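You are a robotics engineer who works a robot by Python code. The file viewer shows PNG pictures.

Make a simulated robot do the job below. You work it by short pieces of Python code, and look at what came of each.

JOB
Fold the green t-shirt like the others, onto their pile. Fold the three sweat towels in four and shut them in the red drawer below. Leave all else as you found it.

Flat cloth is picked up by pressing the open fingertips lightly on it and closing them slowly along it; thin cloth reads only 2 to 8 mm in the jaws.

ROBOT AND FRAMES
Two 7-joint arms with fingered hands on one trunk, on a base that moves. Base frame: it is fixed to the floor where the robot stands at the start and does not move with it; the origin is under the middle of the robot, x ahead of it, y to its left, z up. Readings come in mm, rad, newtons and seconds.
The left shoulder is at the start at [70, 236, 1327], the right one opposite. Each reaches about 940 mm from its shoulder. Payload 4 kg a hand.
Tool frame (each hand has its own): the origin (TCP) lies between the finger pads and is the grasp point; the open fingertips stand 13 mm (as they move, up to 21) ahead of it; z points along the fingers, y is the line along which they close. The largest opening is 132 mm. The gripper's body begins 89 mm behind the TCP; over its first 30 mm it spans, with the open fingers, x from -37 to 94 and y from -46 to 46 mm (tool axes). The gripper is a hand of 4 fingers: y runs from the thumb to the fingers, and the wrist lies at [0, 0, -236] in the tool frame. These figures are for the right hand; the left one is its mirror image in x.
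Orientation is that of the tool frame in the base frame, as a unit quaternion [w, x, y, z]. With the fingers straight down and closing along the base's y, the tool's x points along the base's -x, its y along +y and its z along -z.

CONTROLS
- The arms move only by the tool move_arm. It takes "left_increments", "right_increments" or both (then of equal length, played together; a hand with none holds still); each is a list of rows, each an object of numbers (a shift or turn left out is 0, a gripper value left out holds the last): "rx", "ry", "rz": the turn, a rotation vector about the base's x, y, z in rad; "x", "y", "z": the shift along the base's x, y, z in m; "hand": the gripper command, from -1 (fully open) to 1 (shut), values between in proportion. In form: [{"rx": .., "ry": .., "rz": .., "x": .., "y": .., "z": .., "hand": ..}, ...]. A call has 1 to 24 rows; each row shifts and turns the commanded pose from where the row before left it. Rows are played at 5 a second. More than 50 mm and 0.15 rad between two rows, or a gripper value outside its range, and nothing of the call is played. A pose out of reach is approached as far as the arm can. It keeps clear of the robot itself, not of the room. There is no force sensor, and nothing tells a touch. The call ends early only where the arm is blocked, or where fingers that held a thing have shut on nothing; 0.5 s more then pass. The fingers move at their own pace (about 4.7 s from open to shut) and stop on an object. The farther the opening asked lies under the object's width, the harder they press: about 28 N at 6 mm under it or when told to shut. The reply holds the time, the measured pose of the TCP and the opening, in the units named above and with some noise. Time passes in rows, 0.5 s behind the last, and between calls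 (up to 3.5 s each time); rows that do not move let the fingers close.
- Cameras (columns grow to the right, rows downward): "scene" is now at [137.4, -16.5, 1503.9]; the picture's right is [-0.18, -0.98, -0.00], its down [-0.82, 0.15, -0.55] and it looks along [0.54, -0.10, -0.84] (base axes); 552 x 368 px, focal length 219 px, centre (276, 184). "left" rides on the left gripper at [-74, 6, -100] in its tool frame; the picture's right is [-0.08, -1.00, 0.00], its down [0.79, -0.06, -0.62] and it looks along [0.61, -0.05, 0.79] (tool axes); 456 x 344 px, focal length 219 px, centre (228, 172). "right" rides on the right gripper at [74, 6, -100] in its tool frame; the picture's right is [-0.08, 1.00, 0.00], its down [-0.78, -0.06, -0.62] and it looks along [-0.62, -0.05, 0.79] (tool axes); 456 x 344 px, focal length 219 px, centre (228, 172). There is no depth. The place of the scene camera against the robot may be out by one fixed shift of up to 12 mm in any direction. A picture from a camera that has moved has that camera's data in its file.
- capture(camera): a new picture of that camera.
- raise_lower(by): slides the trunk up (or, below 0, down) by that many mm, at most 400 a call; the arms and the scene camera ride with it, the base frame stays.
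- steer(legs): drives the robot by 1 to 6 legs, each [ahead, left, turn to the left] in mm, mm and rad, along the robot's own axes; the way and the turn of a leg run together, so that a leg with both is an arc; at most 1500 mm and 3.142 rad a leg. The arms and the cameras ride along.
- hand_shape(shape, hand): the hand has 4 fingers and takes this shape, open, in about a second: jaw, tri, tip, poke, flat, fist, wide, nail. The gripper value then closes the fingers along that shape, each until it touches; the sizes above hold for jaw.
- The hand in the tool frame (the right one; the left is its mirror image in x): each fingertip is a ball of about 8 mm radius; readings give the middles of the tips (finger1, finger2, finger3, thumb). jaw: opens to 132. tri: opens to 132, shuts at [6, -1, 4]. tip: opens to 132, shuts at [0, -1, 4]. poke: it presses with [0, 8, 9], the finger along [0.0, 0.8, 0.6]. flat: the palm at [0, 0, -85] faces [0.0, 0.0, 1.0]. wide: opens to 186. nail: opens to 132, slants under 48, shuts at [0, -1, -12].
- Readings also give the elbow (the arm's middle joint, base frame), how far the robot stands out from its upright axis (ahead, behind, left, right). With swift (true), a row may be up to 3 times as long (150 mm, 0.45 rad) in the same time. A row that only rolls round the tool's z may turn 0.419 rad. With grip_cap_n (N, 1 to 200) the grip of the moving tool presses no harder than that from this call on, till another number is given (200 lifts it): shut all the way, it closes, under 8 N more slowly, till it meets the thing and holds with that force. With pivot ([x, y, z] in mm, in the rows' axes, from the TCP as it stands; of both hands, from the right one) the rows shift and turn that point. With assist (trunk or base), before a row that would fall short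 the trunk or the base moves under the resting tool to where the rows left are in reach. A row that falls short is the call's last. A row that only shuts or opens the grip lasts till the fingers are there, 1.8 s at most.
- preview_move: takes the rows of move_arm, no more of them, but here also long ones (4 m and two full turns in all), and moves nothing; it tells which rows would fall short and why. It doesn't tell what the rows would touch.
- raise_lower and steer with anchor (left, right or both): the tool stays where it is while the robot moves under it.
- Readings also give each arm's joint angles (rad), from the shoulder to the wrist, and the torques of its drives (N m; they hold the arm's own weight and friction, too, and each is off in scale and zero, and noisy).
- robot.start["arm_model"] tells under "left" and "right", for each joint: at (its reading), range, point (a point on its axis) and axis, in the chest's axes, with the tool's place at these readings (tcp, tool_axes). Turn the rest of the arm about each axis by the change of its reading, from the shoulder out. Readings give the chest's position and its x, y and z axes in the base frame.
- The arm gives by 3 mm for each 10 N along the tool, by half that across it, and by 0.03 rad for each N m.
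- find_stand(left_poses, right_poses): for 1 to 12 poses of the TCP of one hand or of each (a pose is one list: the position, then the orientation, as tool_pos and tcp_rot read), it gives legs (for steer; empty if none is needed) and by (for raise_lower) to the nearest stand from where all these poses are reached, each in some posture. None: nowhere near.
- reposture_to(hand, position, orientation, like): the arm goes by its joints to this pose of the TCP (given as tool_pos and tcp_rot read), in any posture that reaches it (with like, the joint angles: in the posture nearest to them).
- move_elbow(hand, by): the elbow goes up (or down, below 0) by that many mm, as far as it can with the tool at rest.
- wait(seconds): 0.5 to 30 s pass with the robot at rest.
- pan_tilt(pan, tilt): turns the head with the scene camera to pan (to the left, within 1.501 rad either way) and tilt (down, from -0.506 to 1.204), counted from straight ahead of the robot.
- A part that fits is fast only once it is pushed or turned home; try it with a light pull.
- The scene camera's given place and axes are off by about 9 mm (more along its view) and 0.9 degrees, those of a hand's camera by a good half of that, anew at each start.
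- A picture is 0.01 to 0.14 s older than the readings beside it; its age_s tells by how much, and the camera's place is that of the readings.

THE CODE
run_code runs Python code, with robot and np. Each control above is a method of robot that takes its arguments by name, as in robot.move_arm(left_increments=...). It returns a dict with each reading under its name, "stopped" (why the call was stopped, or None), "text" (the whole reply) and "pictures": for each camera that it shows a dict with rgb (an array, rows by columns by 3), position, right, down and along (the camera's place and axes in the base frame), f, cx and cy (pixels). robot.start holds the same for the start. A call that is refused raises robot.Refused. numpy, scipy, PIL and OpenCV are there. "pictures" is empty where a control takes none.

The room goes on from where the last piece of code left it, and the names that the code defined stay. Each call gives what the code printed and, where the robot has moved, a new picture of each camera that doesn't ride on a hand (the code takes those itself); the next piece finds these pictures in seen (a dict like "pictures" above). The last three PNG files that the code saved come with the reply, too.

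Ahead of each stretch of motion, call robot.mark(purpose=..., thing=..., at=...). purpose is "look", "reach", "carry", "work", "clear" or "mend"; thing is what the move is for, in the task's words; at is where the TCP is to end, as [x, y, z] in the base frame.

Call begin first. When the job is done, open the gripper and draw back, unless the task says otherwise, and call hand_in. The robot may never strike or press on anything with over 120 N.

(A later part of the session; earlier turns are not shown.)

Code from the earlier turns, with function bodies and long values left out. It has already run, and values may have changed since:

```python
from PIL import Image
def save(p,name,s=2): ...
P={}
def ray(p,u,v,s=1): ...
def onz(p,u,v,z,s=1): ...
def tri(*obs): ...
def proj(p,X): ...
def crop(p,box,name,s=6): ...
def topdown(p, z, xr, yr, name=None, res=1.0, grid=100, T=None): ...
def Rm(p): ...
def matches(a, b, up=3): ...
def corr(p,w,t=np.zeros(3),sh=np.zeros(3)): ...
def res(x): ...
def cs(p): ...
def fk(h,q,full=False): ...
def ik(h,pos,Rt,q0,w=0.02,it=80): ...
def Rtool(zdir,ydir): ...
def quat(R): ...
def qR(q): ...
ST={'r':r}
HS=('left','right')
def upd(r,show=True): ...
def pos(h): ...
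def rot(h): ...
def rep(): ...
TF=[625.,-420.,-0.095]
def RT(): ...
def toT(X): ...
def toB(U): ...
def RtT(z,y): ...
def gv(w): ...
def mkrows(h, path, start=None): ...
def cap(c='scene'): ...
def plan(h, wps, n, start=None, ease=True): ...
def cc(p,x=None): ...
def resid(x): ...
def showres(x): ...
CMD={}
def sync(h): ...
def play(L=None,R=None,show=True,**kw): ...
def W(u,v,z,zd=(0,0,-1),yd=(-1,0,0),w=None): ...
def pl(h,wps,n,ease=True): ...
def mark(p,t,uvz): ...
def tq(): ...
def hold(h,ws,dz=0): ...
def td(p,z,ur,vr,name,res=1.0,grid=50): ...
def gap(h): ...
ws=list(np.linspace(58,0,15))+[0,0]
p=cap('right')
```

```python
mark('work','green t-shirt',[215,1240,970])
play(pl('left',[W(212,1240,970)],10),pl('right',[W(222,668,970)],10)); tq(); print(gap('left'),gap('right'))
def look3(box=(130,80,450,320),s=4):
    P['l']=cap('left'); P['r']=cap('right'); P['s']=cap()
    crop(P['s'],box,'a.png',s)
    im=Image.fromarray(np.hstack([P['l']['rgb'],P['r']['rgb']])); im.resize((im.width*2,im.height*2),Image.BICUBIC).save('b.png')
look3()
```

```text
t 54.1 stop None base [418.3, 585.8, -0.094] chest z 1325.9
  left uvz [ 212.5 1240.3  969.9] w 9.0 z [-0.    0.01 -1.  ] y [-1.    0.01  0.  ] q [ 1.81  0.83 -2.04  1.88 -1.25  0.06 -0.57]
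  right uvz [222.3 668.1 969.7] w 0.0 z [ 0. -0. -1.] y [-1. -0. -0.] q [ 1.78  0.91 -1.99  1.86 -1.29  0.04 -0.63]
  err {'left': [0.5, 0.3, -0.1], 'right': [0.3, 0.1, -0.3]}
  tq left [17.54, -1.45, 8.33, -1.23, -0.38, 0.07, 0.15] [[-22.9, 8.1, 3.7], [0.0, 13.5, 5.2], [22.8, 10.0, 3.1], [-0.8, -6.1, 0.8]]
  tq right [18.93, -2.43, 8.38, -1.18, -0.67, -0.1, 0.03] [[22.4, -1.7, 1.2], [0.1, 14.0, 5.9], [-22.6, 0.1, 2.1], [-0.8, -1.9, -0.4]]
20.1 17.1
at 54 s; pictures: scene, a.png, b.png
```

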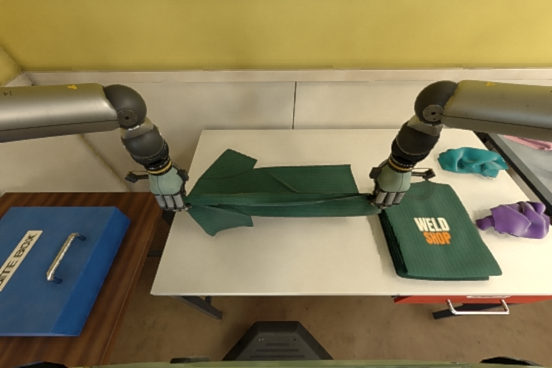

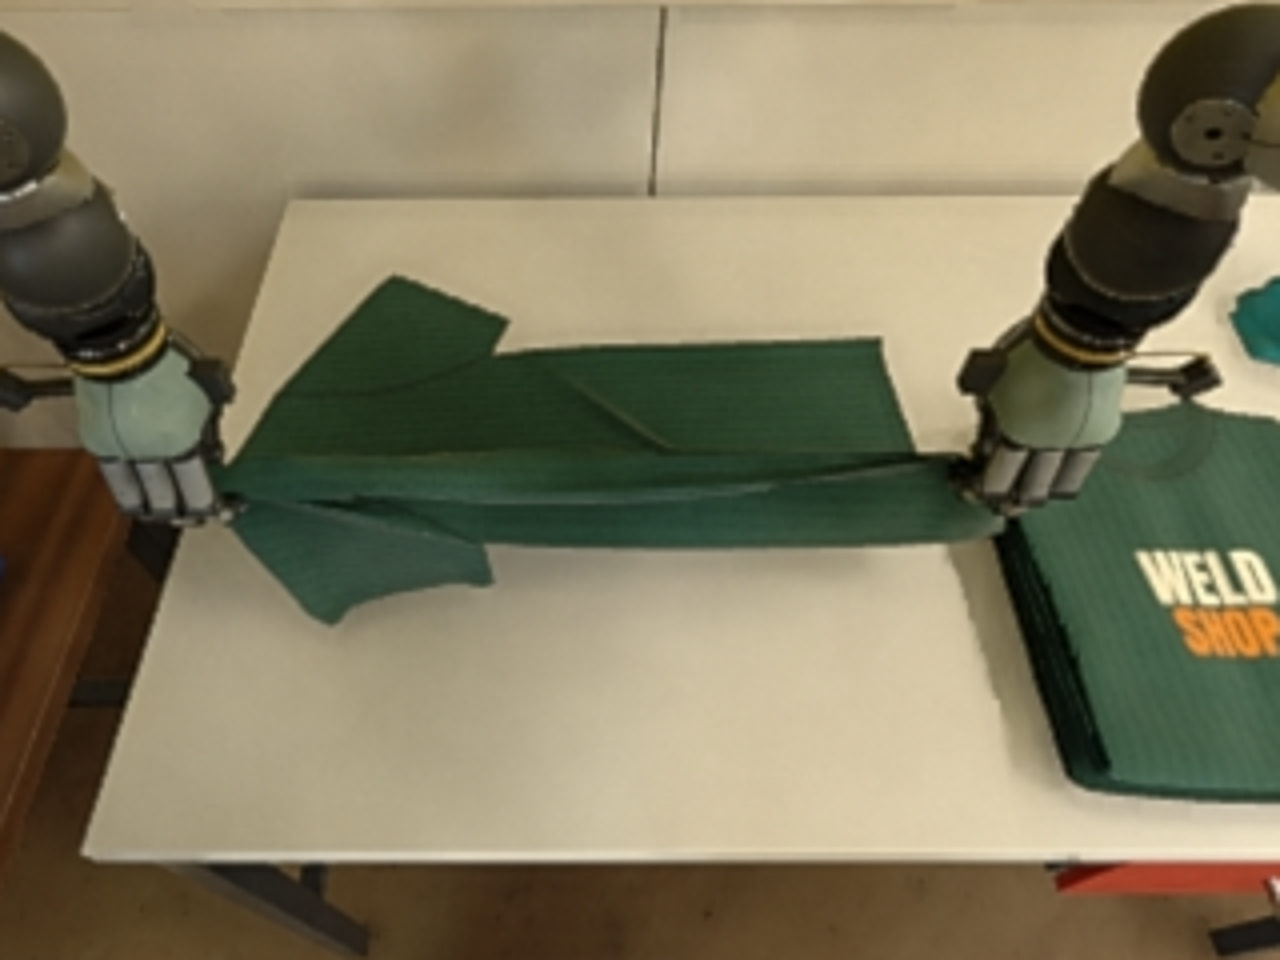

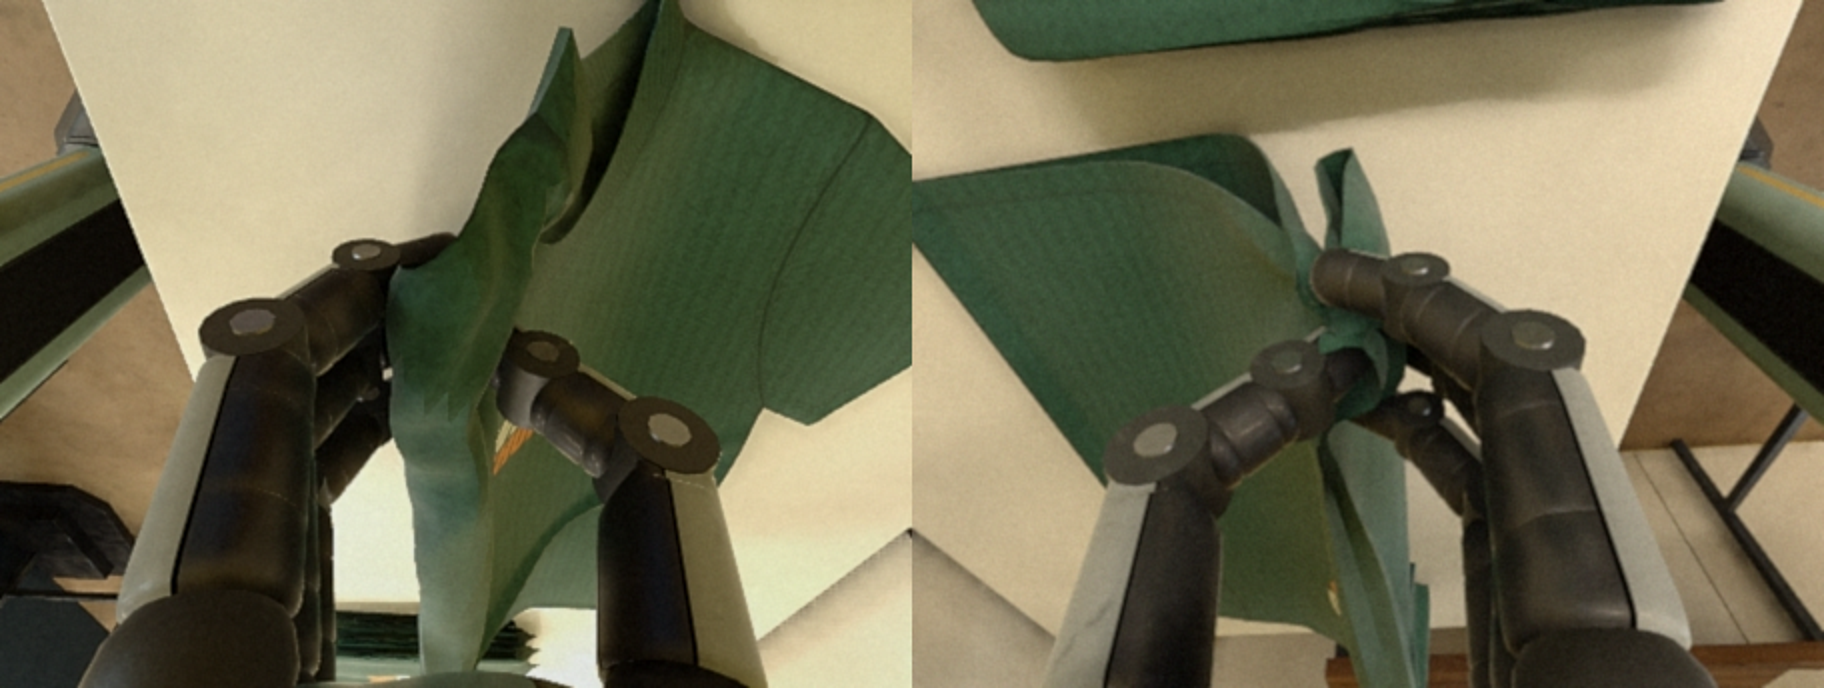

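```python
def prev(L=None,R=None):
    rows={h+'_increments':mkrows(h,pa,CMD[h]) for h,pa in(('left',L),('right',R)) if pa}
    r=robot.preview_move(**rows); print(r['text'][:900]); return r
L=pl('left',[W(240,1240,1130,(.35,-.1,-.93)),W(265,1240,1305,(.8,-.22,-.55))],16)
R=pl('right',[W(245,666,1130,(.35,.1,-.93)),W(265,665,1305,(.8,.22,-.55))],16)
r=prev(L,R); print({k:v for k,v in r.items() if k!='text'})
```

```text
every row is in reach
left fingertips at the last pose, as now bent (base frame): [[996.0, 822.0, 1288.0], [991.0, 799.0, 1292.0], [990.0, 779.0, 1304.0], [1001.0, 805.0, 1309.0]]
right fingertips at the last pose, as now bent (base frame): [[932.0, 212.0, 1297.0], [930.0, 239.0, 1291.0], [937.0, 255.0, 1313.0], [934.0, 232.0, 1307.0]]
{'stopped': None, 'every row is in reach': '', 'left fingertips at the last pose, as now bent (base frame)': [[996.0, 822.0, 1288.0], [991.0, 799.0, 1292.0], [990.0, 779.0, 1304.0], [1001.0, 805.0, 1309.0]], 'right fingertips at the last pose, as now bent (base frame)': [[932.0, 212.0, 1297.0], [930.0, 239.0, 1291.0], [937.0, 255.0, 1313.0], [934.0, 232.0, 1307.0]], 'pictures': {}}
at 55 s; pictures: scene
```

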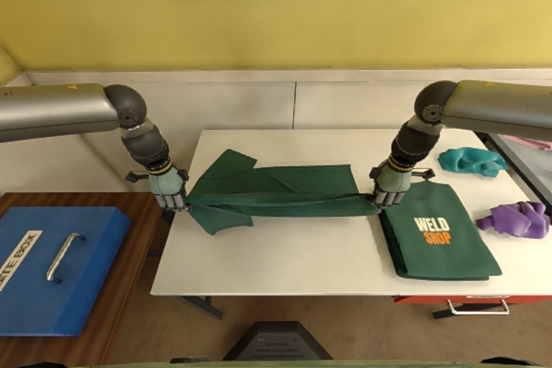

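```python
mark('work','green t-shirt',[265,1240,1305])
play(L,R); print(gap('left'),gap('right')); look3((0,0,552,368),3)
```

```text
t 58.7 stop None base [418.3, 585.8, -0.094] chest z 1325.7
  left uvz [ 265.7 1239.7 1304.6] w 7.6 z [ 0.8  -0.22 -0.55] y [-0.6  -0.3  -0.74] q [ 2.27  1.35 -1.68  2.34 -1.14 -0.16 -0.35]
  right uvz [ 265.4  665.9 1305.4] w 0.0 z [ 0.8   0.22 -0.55] y [-0.6   0.3  -0.75] q [ 2.32  1.44 -1.7   2.34 -1.17 -0.13 -0.41]
  err {'left': [0.7, -0.3, -0.4], 'right': [0.4, 0.9, 0.4]}
21.7 17.1
at 59 s; pictures: scene, a.png, b.png
```

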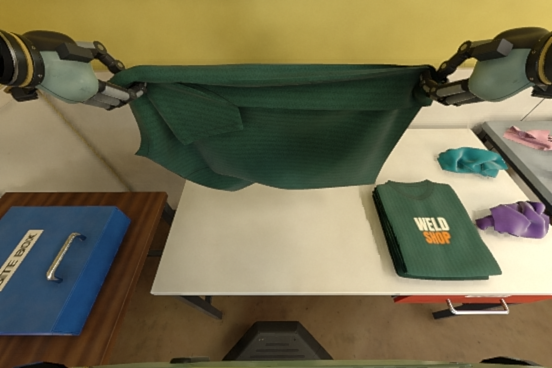

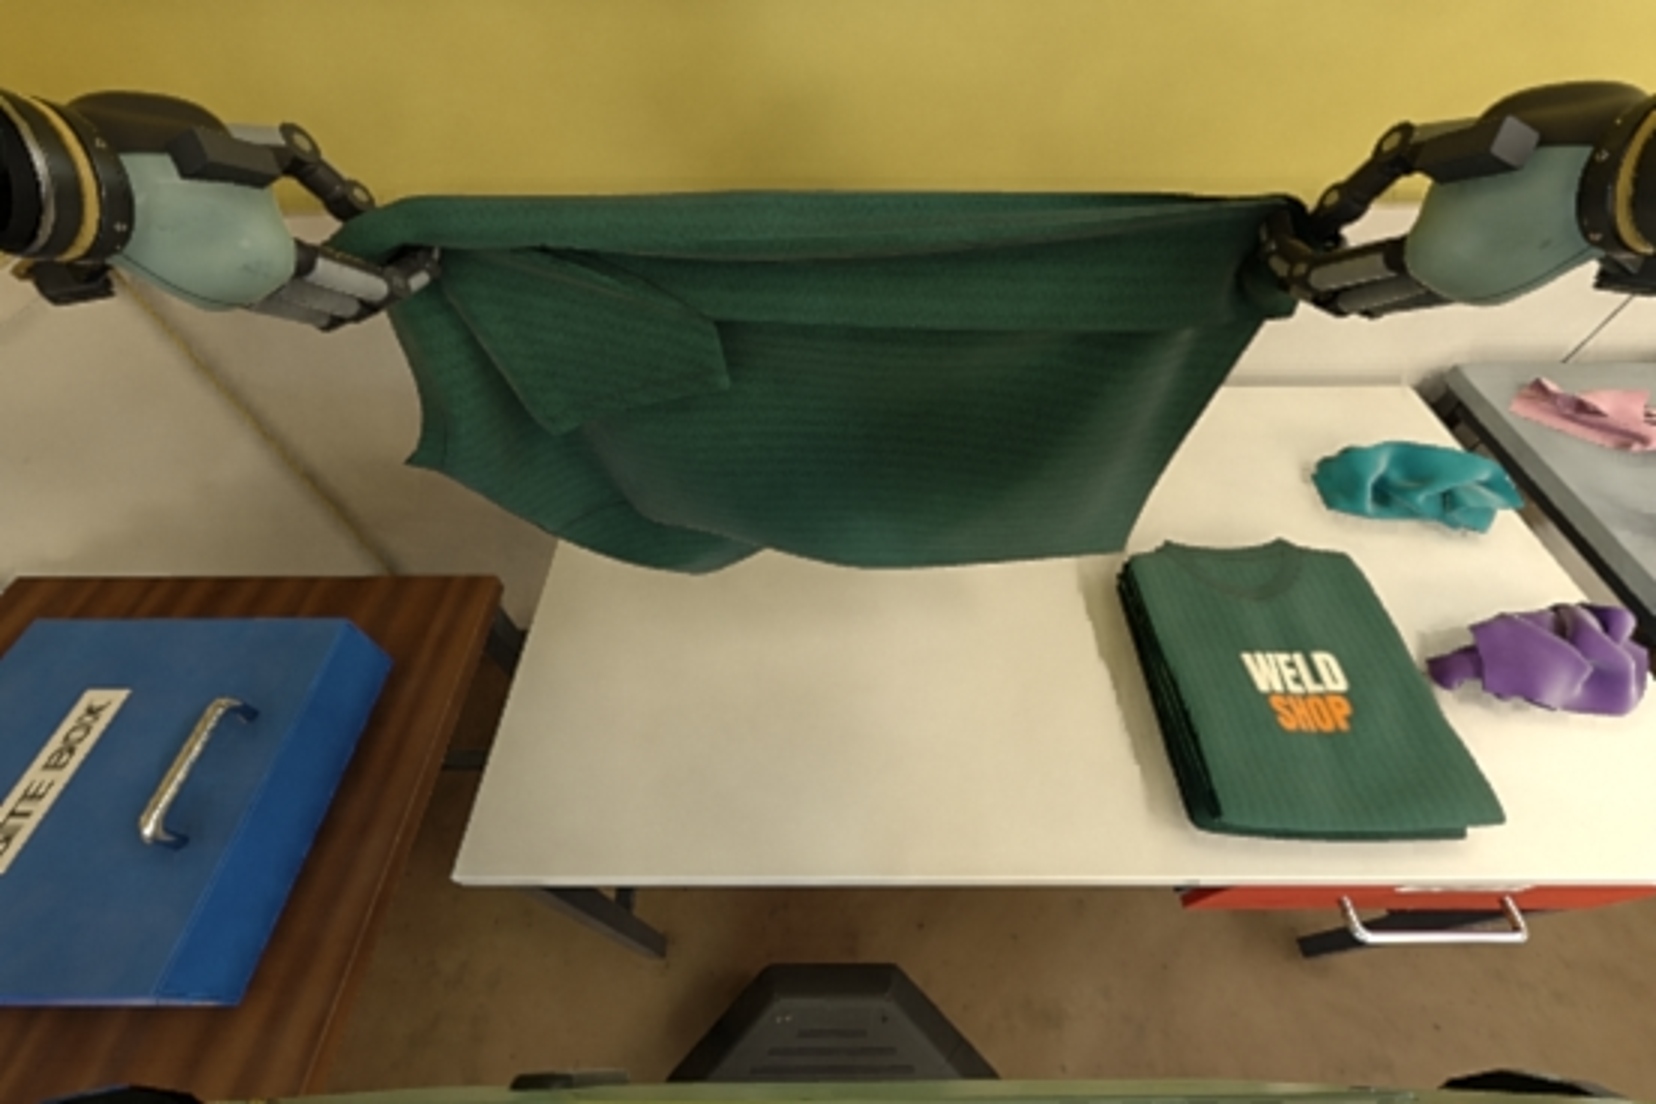

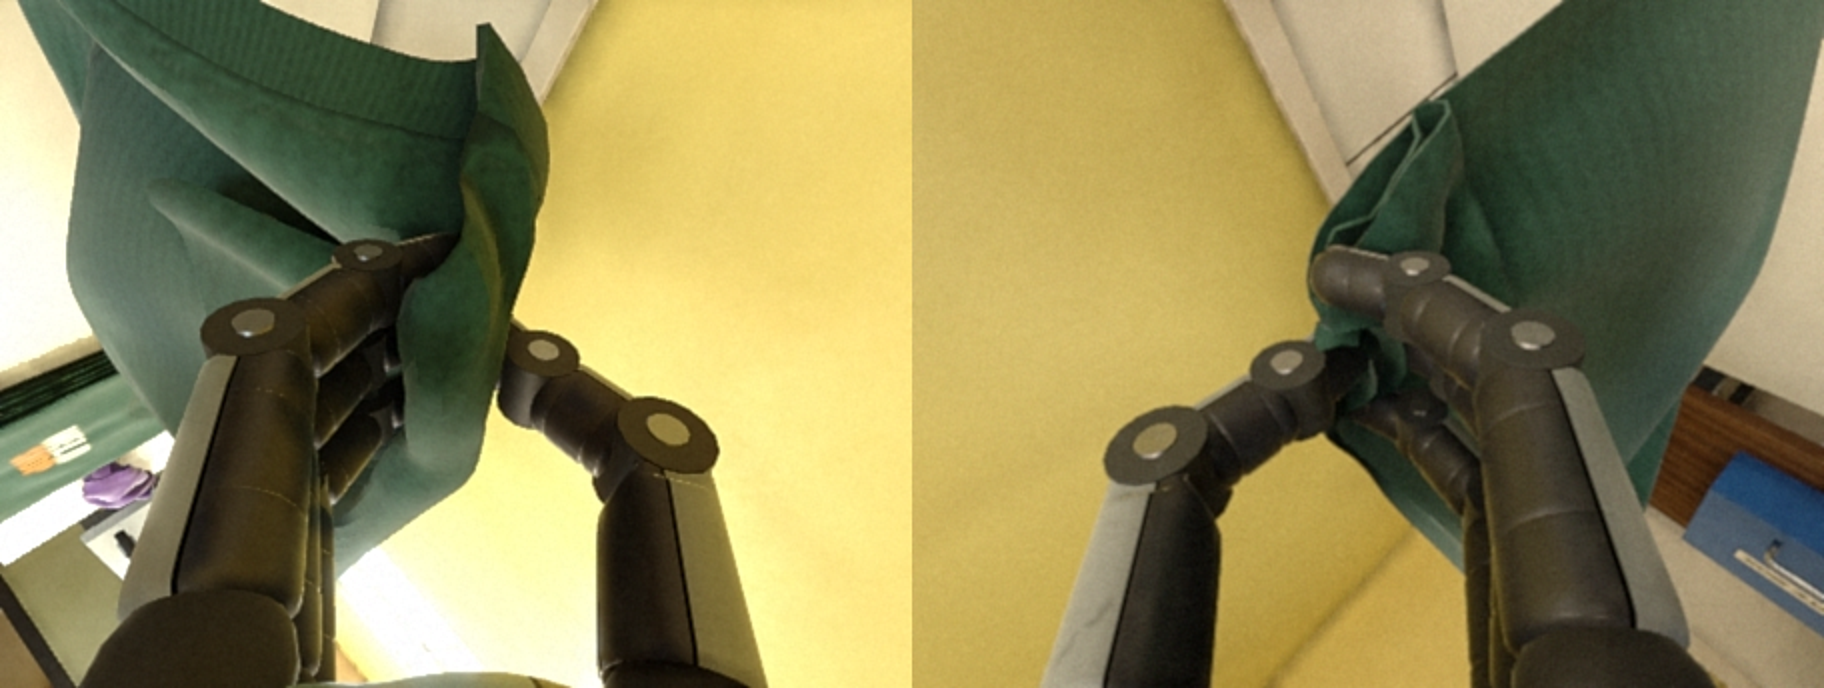

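```python
def base():
    b=ST['r']['robot x, y, heading']; t=toT([b[0],b[1],0]); return np.array([t[0],t[1],b[2]-TF[2]])
def drive(u,v,th=0,**kw):
    b=base(); d=np.array([u-b[0],v-b[1]]); c,s=np.cos(b[2]),np.sin(b[2])
    r=robot.steer(legs=[[float(c*d[0]+s*d[1]),float(-s*d[0]+c*d[1]),float(th-b[2])]],**kw); upd(r); [sync(h) for h in HS]; print('  base uv',base().round(3))
print(base())
mark('work','green t-shirt',[-65,1240,1305])
b=base(); drive(b[0]-335,b[1],b[2])
look3((0,0,552,368),2)
```

```text
[-284.701  959.166    0.017]
t 61.1 stop None base [91.1, 625.9, -0.093] chest z 1325.6
  left uvz [ -64.6 1240.4 1302.6] w 7.6 z [ 0.8  -0.22 -0.56] y [-0.6  -0.3  -0.74] q [ 2.26  1.35 -1.68  2.34 -1.14 -0.16 -0.35]
  right uvz [ -64.4  666.4 1302.9] w 0.0 z [ 0.8   0.22 -0.56] y [-0.6   0.3  -0.74] q [ 2.31  1.44 -1.71  2.34 -1.17 -0.13 -0.41]
  base uv [-614.329  962.774    0.018]
at 61 s; pictures: scene, a.png, b.png
```

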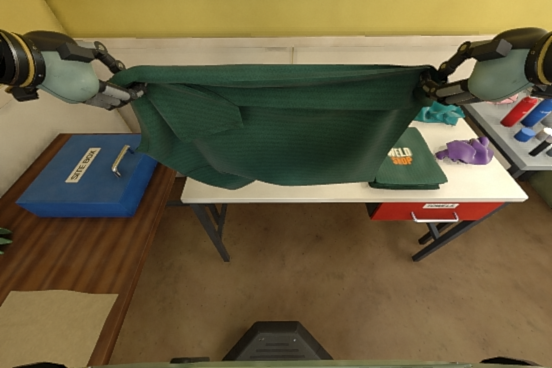

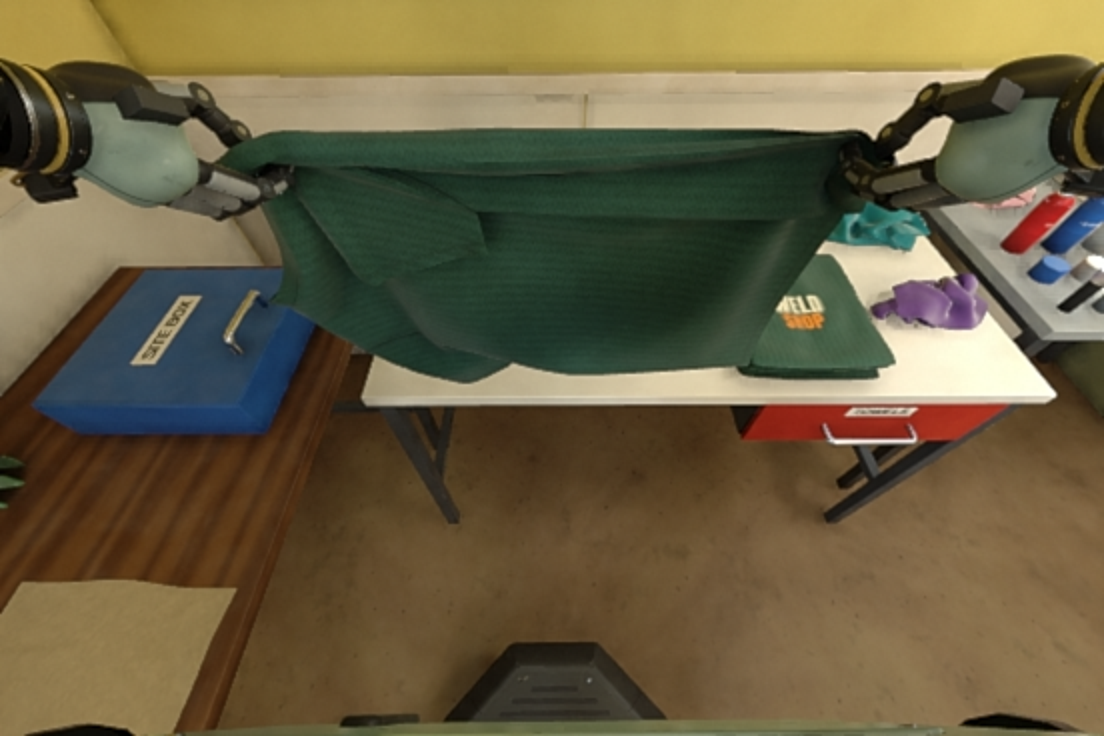

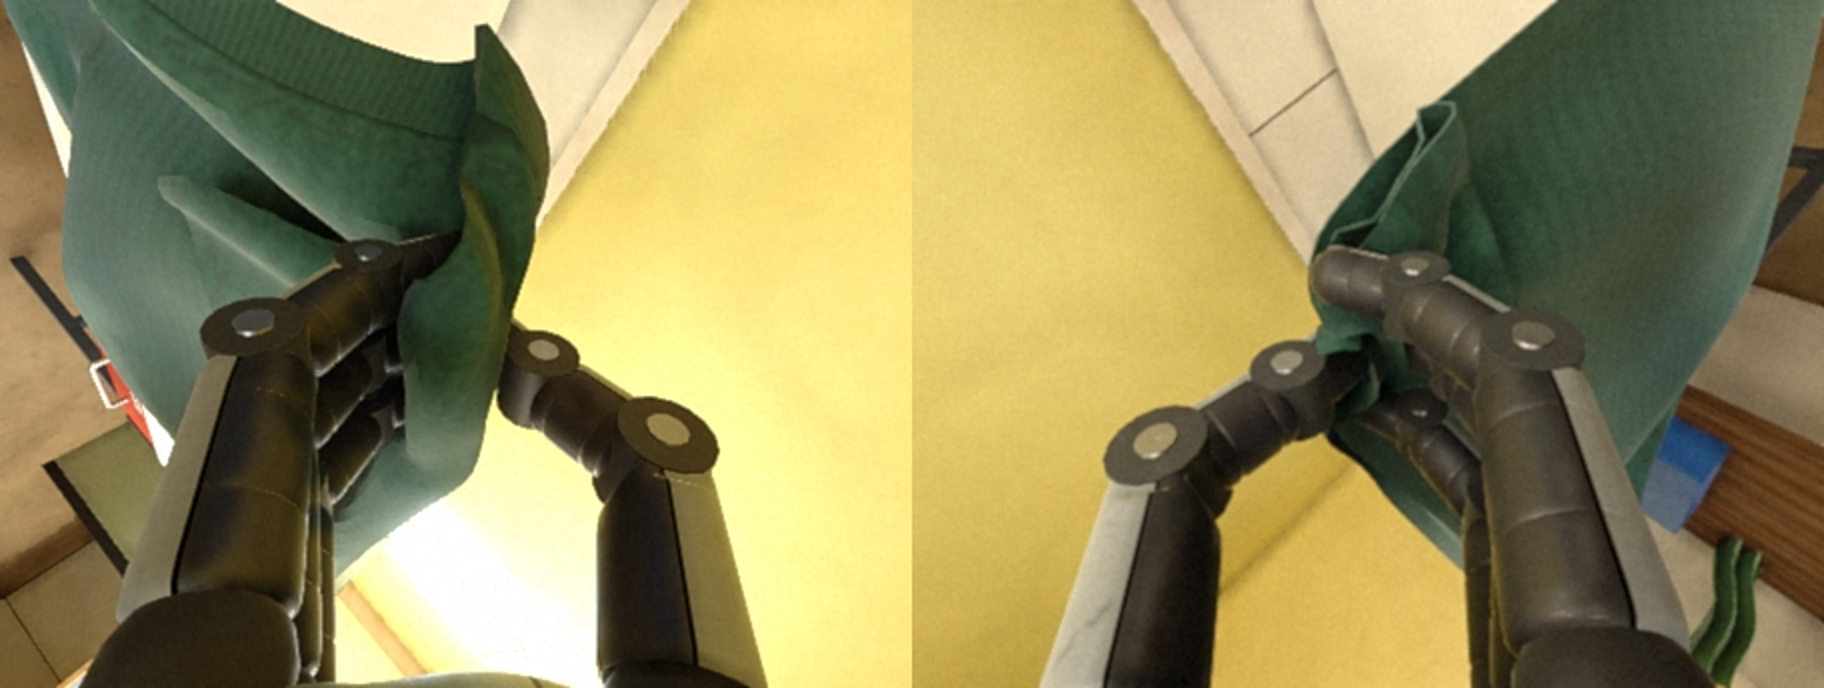

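```python
def onu(p,u,v,uu,s=1):
    o,d=ray(p,u,v,s); o=toT(o); d=RT().T@d; return o+d*(uu-o[0])/d[0]
S=cc(P['s'])
for nm,uv in dict(hem=(750,365),mid=(580,374),armpit=(510,364),tip=(468,382),neck=(271,303),flaphem=(820,218),flaptip=(375,286),top=(550,129)).items():
    print(nm,[onu(S,*uv,uu,2).round(0).tolist() for uu in(-90,-60,-20,20)])
```

```text
hem [[-90.0, 689.0, 1022.0], [-60.0, 667.0, 983.0], [-20.0, 639.0, 931.0], [20.0, 610.0, 879.0]]
mid [[-90.0, 927.0, 1001.0], [-60.0, 924.0, 961.0], [-20.0, 920.0, 906.0], [20.0, 916.0, 852.0]]
armpit [[-90.0, 1026.0, 1025.0], [-60.0, 1031.0, 986.0], [-20.0, 1038.0, 934.0], [20.0, 1045.0, 883.0]]
tip [[-90.0, 1092.0, 981.0], [-60.0, 1102.0, 939.0], [-20.0, 1116.0, 883.0], [20.0, 1130.0, 826.0]]
neck [[-90.0, 1302.0, 1144.0], [-60.0, 1329.0, 1115.0], [-20.0, 1365.0, 1076.0], [20.0, 1401.0, 1037.0]]
flaphem [[-90.0, 704.0, 1258.0], [-60.0, 683.0, 1237.0], [-20.0, 656.0, 1210.0], [20.0, 628.0, 1183.0]]
flaptip [[-90.0, 1168.0, 1171.0], [-60.0, 1185.0, 1144.0], [-20.0, 1207.0, 1108.0], [20.0, 1229.0, 1071.0]]
top [[-90.0, 966.0, 1343.0], [-60.0, 967.0, 1329.0], [-20.0, 967.0, 1311.0], [20.0, 968.0, 1293.0]]
at 61 s; pictures: none, as the robot has not moved
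```

```python
L=pl('left',[W(-140,1240,1285,(.66,-.25,-.7)),W(-150,1240,1220,(.55,-.2,-.8))],8)
R=pl('right',[W(-140,666,1285,(.66,.25,-.7)),W(-150,666,1220,(.55,.2,-.8))],8)
r=prev(L,R)
if 'every row is in reach' in r:
    mark('work','green t-shirt',[-150,1240,1220])
    play(L,R); print(gap('left'),gap('right')); look3((0,0,552,368),2)
```

```text
every row is in reach
left fingertips at the last pose, as now bent (base frame): [[577.0, 871.0, 1209.0], [571.0, 848.0, 1211.0], [570.0, 826.0, 1218.0], [587.0, 850.0, 1225.0]]
right fingertips at the last pose, as now bent (base frame): [[515.0, 258.0, 1216.0], [508.0, 284.0, 1209.0], [518.0, 303.0, 1224.0], [517.0, 279.0, 1223.0]]
t 66.9 stop None base [90.8, 625.9, -0.093] chest z 1325.5
  left uvz [-153.8 1239.7 1221.7] w 6.7 z [ 0.56 -0.21 -0.8 ] y [-0.83 -0.14 -0.54] q [ 2.23  1.37 -1.64  2.45 -1.36  0.1  -0.35]
  right uvz [-154.4  666.  1221.5] w 0.0 z [ 0.56  0.21 -0.8 ] y [-0.83  0.13 -0.54] q [ 2.27  1.46 -1.65  2.45 -1.4   0.12 -0.41]
  err {'left': [-3.8, -0.3, 1.7], 'right': [-4.4, -0.0, 1.5]}
21.5 17.1
at 67 s; pictures: scene, a.png, b.png
```

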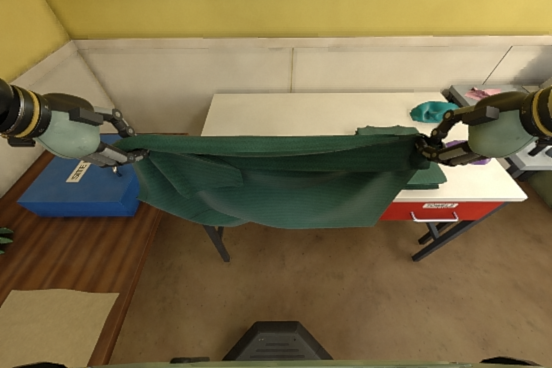

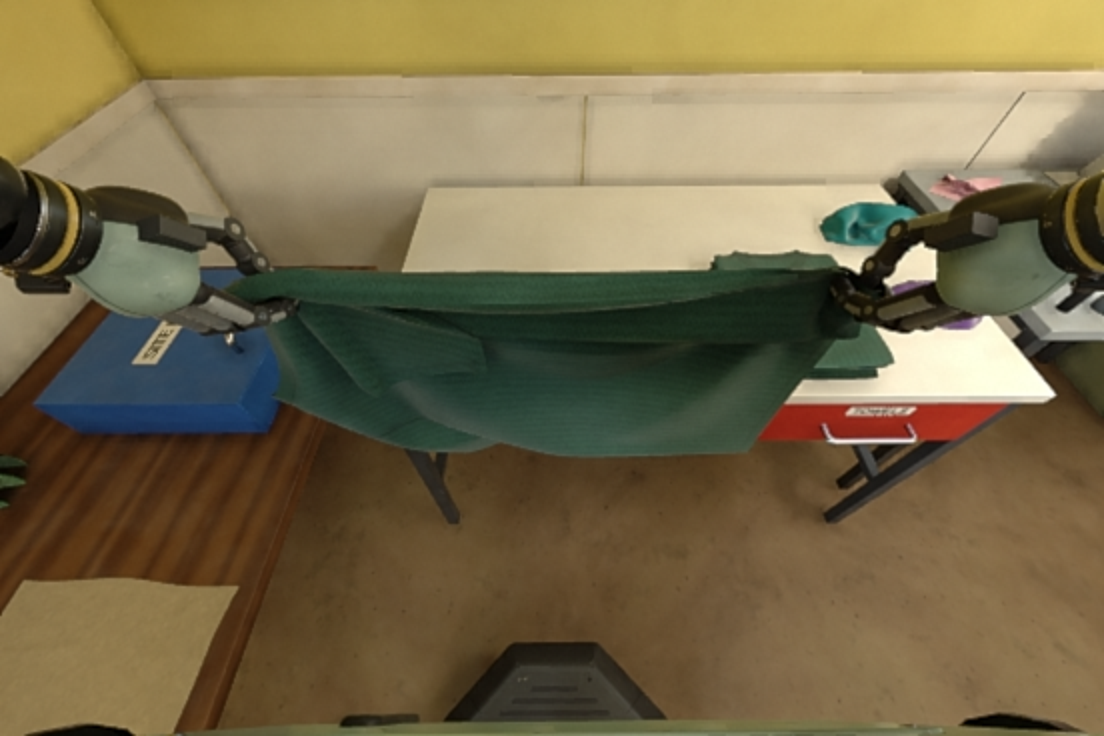

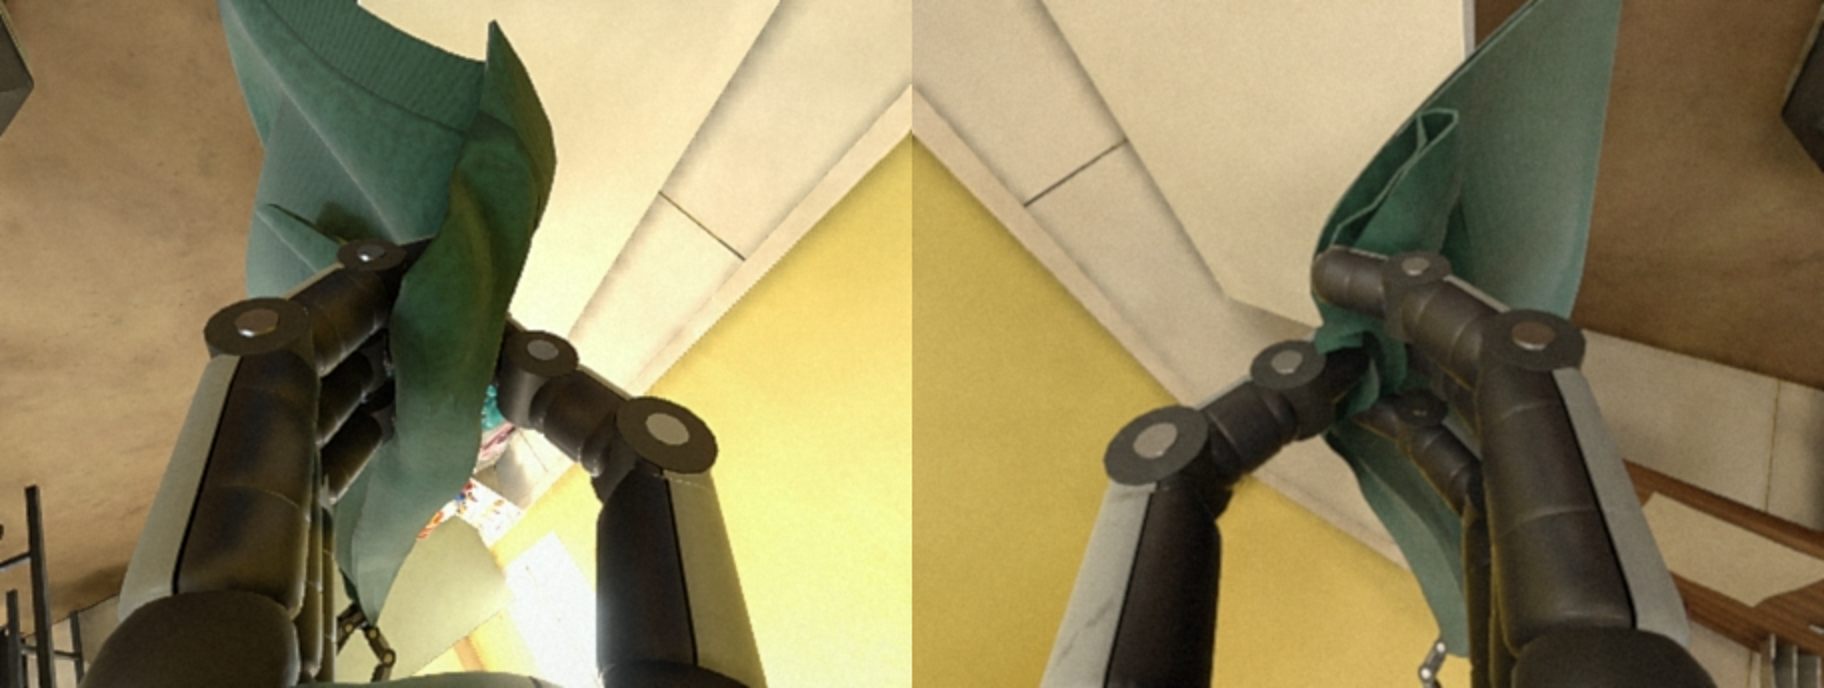

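```python
L=pl('left',[W(-150,1240,1100,(.15,-.15,-.97)),W(-130,1240,990,(-.25,-.1,-.96)),W(-100,1240,940,(-.45,-.05,-.89))],16)
R=pl('right',[W(-150,666,1100,(.15,.15,-.97)),W(-130,666,990,(-.25,.1,-.96)),W(-100,666,940,(-.45,.05,-.89))],16)
r=prev(L,R)
if 'every row is in reach' in r:
    mark('work','green t-shirt',[-100,1240,940])
    play(L,R); print(gap('left'),gap('right')); look3((100,100,480,330),4)
```

```text
every row is in reach
left fingertips at the last pose, as now bent (base frame): [[624.0, 868.0, 940.0], [614.0, 846.0, 943.0], [615.0, 823.0, 944.0], [635.0, 844.0, 938.0]]
right fingertips at the last pose, as now bent (base frame): [[563.0, 252.0, 939.0], [550.0, 276.0, 943.0], [566.0, 298.0, 941.0], [567.0, 274.0, 941.0]]
t 73.1 stop None base [90.8, 625.9, -0.093] chest z 1325.3
  left uvz [-104.  1239.7  941.7] w 2.8 z [-0.45 -0.05 -0.89] y [-0.89  0.03  0.45] q [ 1.73  0.42 -2.31  1.18 -1.35  0.72 -0.97]
  right uvz [-103.6  666.   941.5] w 0.0 z [-0.44  0.05 -0.9 ] y [-0.9  -0.03  0.44] q [ 1.74  0.5  -2.32  1.22 -1.35  0.69 -0.99]
  err {'left': [-4.0, -0.3, 1.7], 'right': [-3.6, 0.0, 1.5]}
21.6 18.0
at 73 s; pictures: scene, a.png, b.png
```

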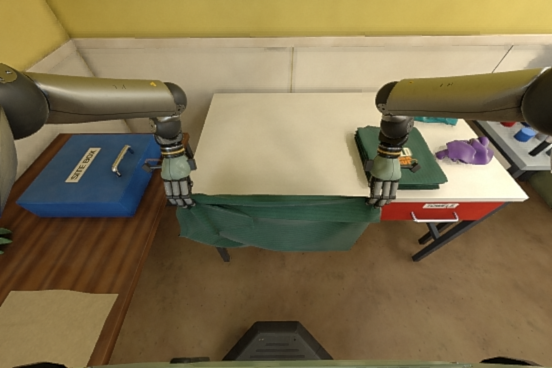

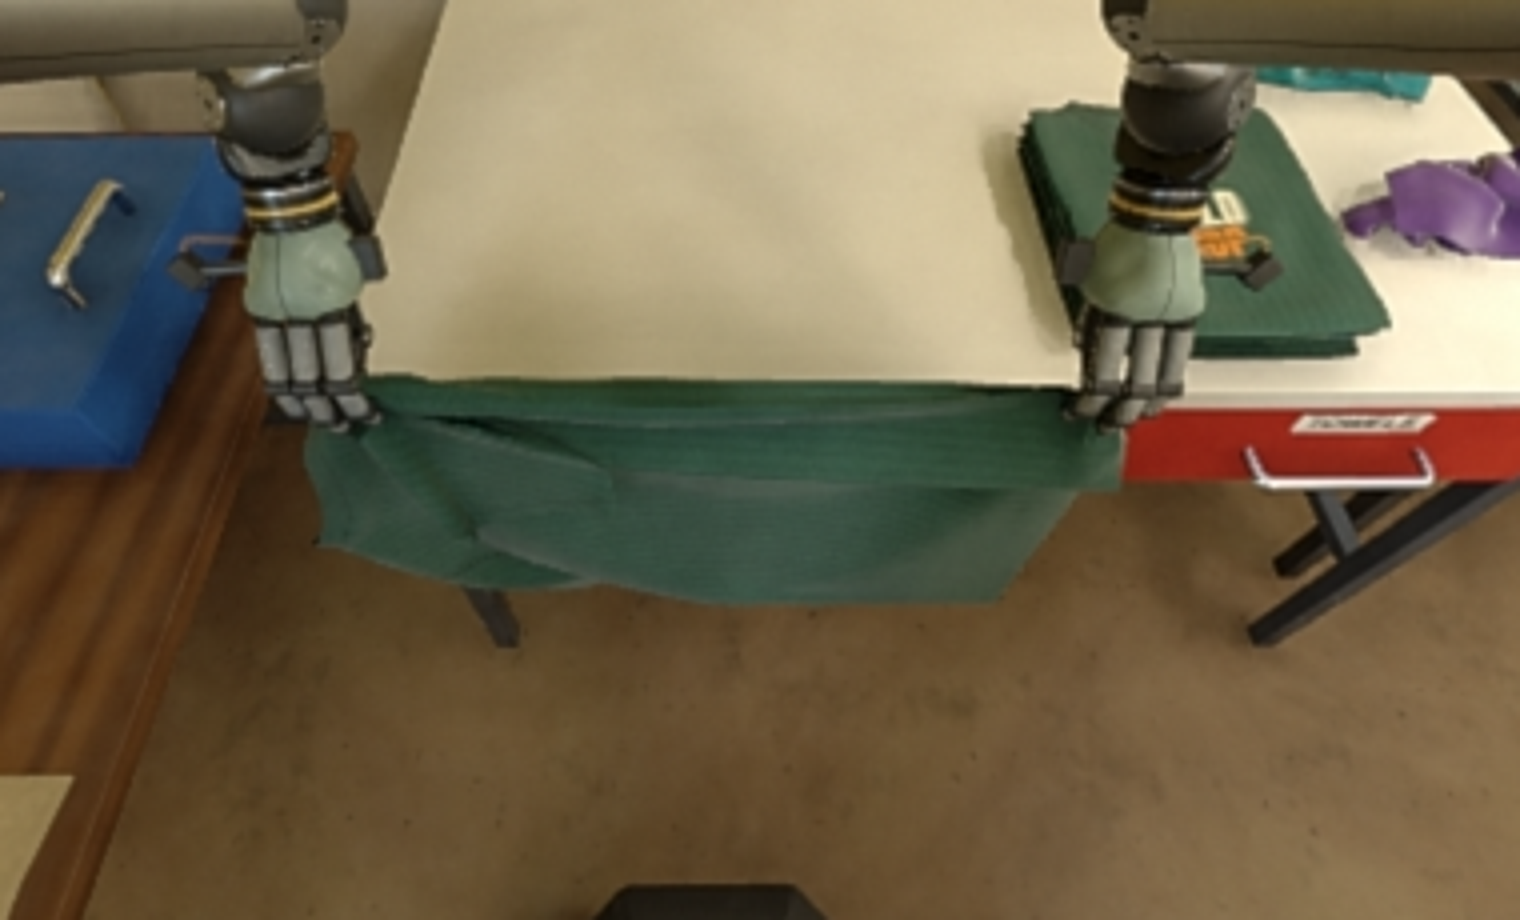

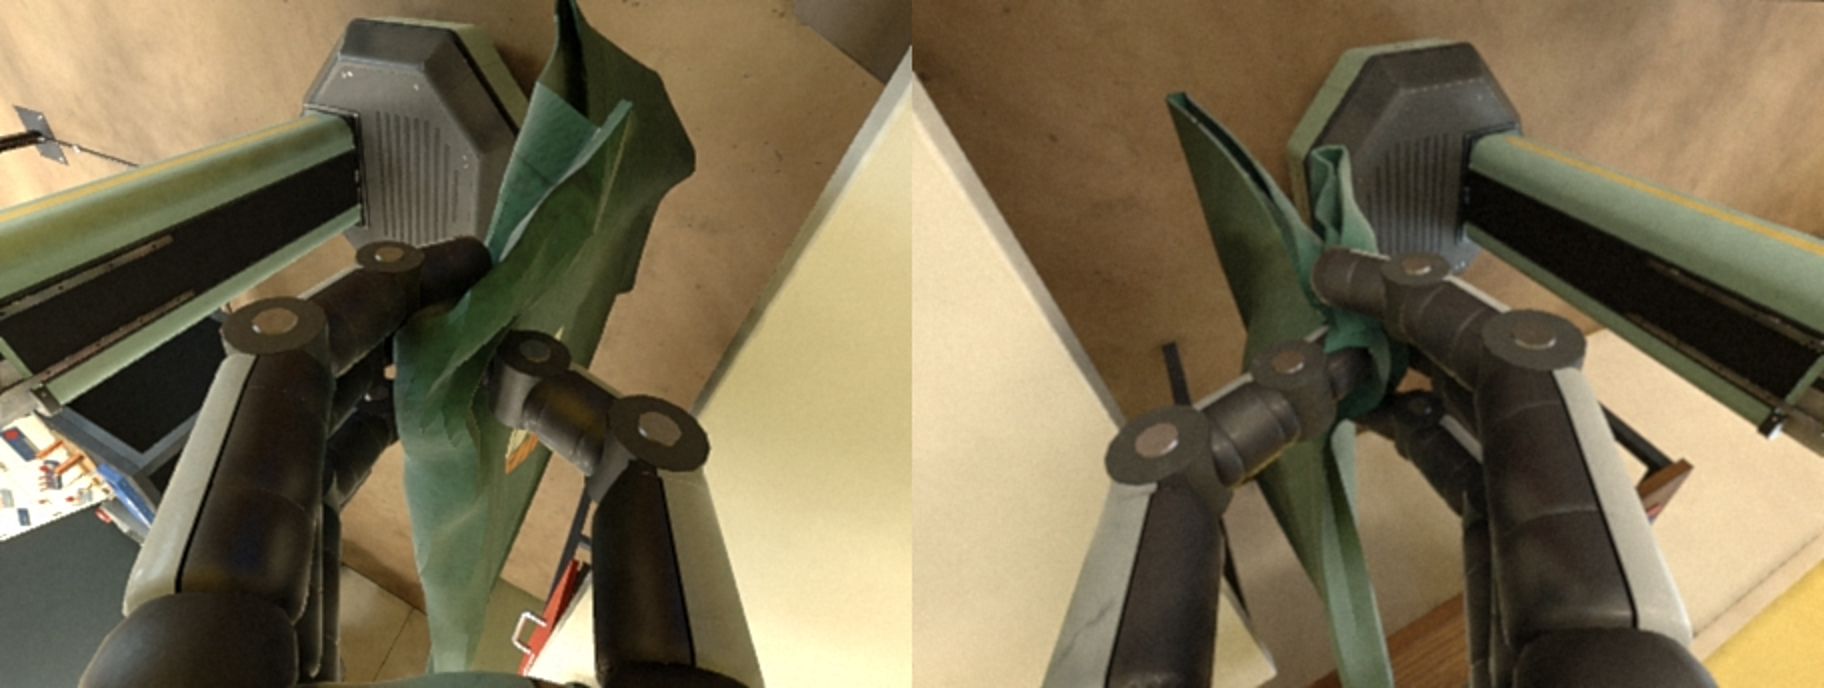

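```python
mark('work','green t-shirt',[320,1240,940])
b=base(); drive(-190,b[1],b[2]); print(gap('left'),gap('right'))
look3((0,0,552,368),3)
```

```text
t 77.0 stop None base [513.3, 580.7, -0.1] chest z 1325.3
  left uvz [ 325.9 1240.7  941. ] w 2.8 z [-0.45 -0.05 -0.89] y [-0.89  0.02  0.45] q [ 1.73  0.41 -2.31  1.18 -1.35  0.72 -0.97]
  right uvz [326.9 667.1 941. ] w 0.0 z [-0.45  0.05 -0.89] y [-0.89 -0.03  0.45] q [ 1.74  0.49 -2.32  1.2  -1.35  0.71 -1.  ]
  base uv [-189.721  964.621    0.011]
21.6 18.0
at 77 s; pictures: scene, a.png, b.png
```

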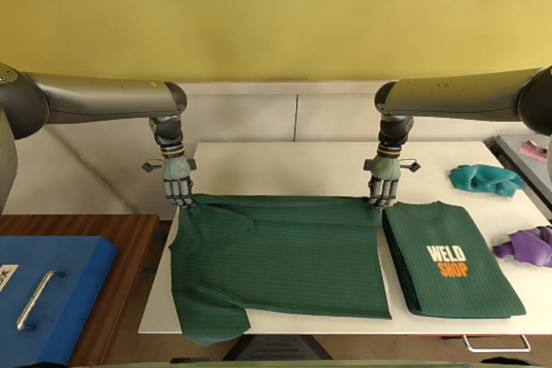

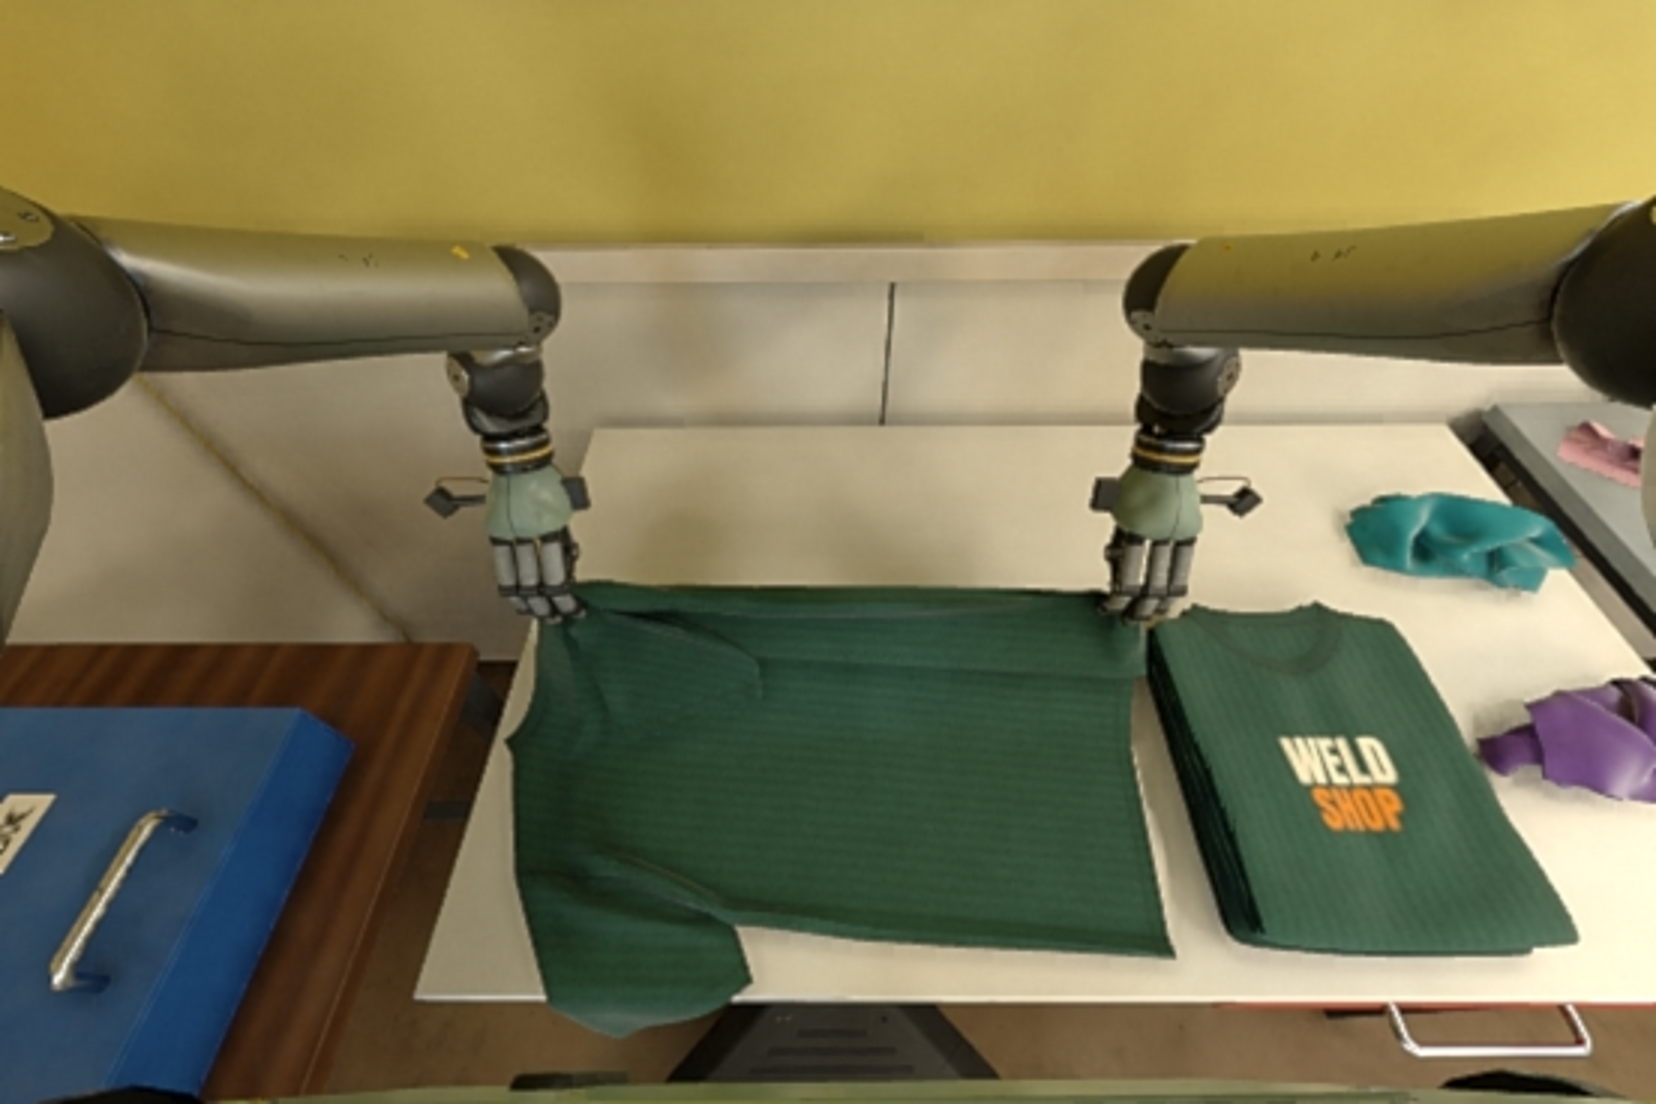

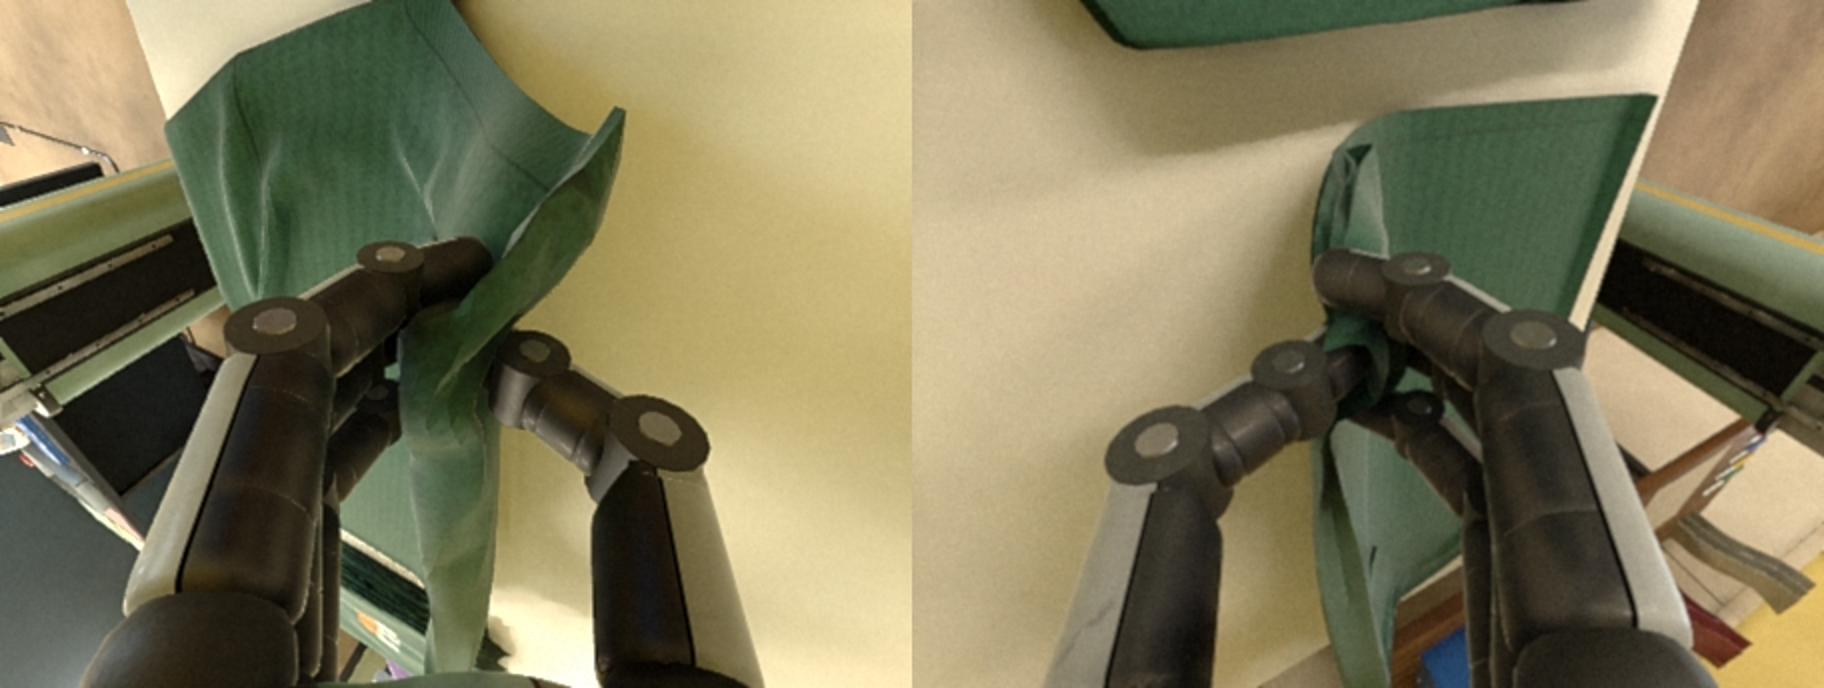

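```python
L=pl('left',[W(400,1240,885,(-.2,0,-.98)),W(455,1240,832,(0,0,-1))],10)
R=pl('right',[W(400,666,885,(-.2,0,-.98)),W(455,666,832,(0,0,-1))],10)
L2=plan('left',[W(530,1240,840,(.3,0,-1))],6,L[-1][:2]);R2=plan('right',[W(530,666,840,(.3,0,-1))],6,R[-1][:2])
r=prev(L+L2,R+R2)
if 'every row is in reach' in r:
    mark('work','green t-shirt',[455,1240,832])
    play(L,R); print(gap('left'),gap('right')); look3((130,130,450,350),4)
    td(P['s'],810,(-50,600),(550,1400),'c.png',res=.7)
```

```text
every row is in reach
left fingertips at the last pose, as now bent (base frame): [[1259.0, 797.0, 837.0], [1246.0, 775.0, 829.0], [1249.0, 752.0, 834.0], [1263.0, 774.0, 841.0]]
right fingertips at the last pose, as now bent (base frame): [[1193.0, 181.0, 840.0], [1183.0, 206.0, 830.0], [1198.0, 227.0, 839.0], [1196.0, 204.0, 841.0]]
t 80.5 stop None base [513.3, 580.7, -0.1] chest z 1325.1
  left uvz [ 454.4 1239.7  832.6] w 2.8 z [ 0. -0. -1.] y [-1. -0. -0.] q [ 1.51  0.39 -2.2   0.98 -0.97  0.29 -0.88]
  right uvz [454.7 666.5 832. ] w 0.0 z [-0.  0. -1.] y [-1. -0.  0.] q [ 1.52  0.47 -2.2   1.01 -0.97  0.28 -0.91]
  err {'left': [-0.6, -0.3, 0.6], 'right': [-0.3, 0.5, 0.0]}
20.3 18.0
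at 81 s; pictures: scene, a.png, b.png, c.png
```

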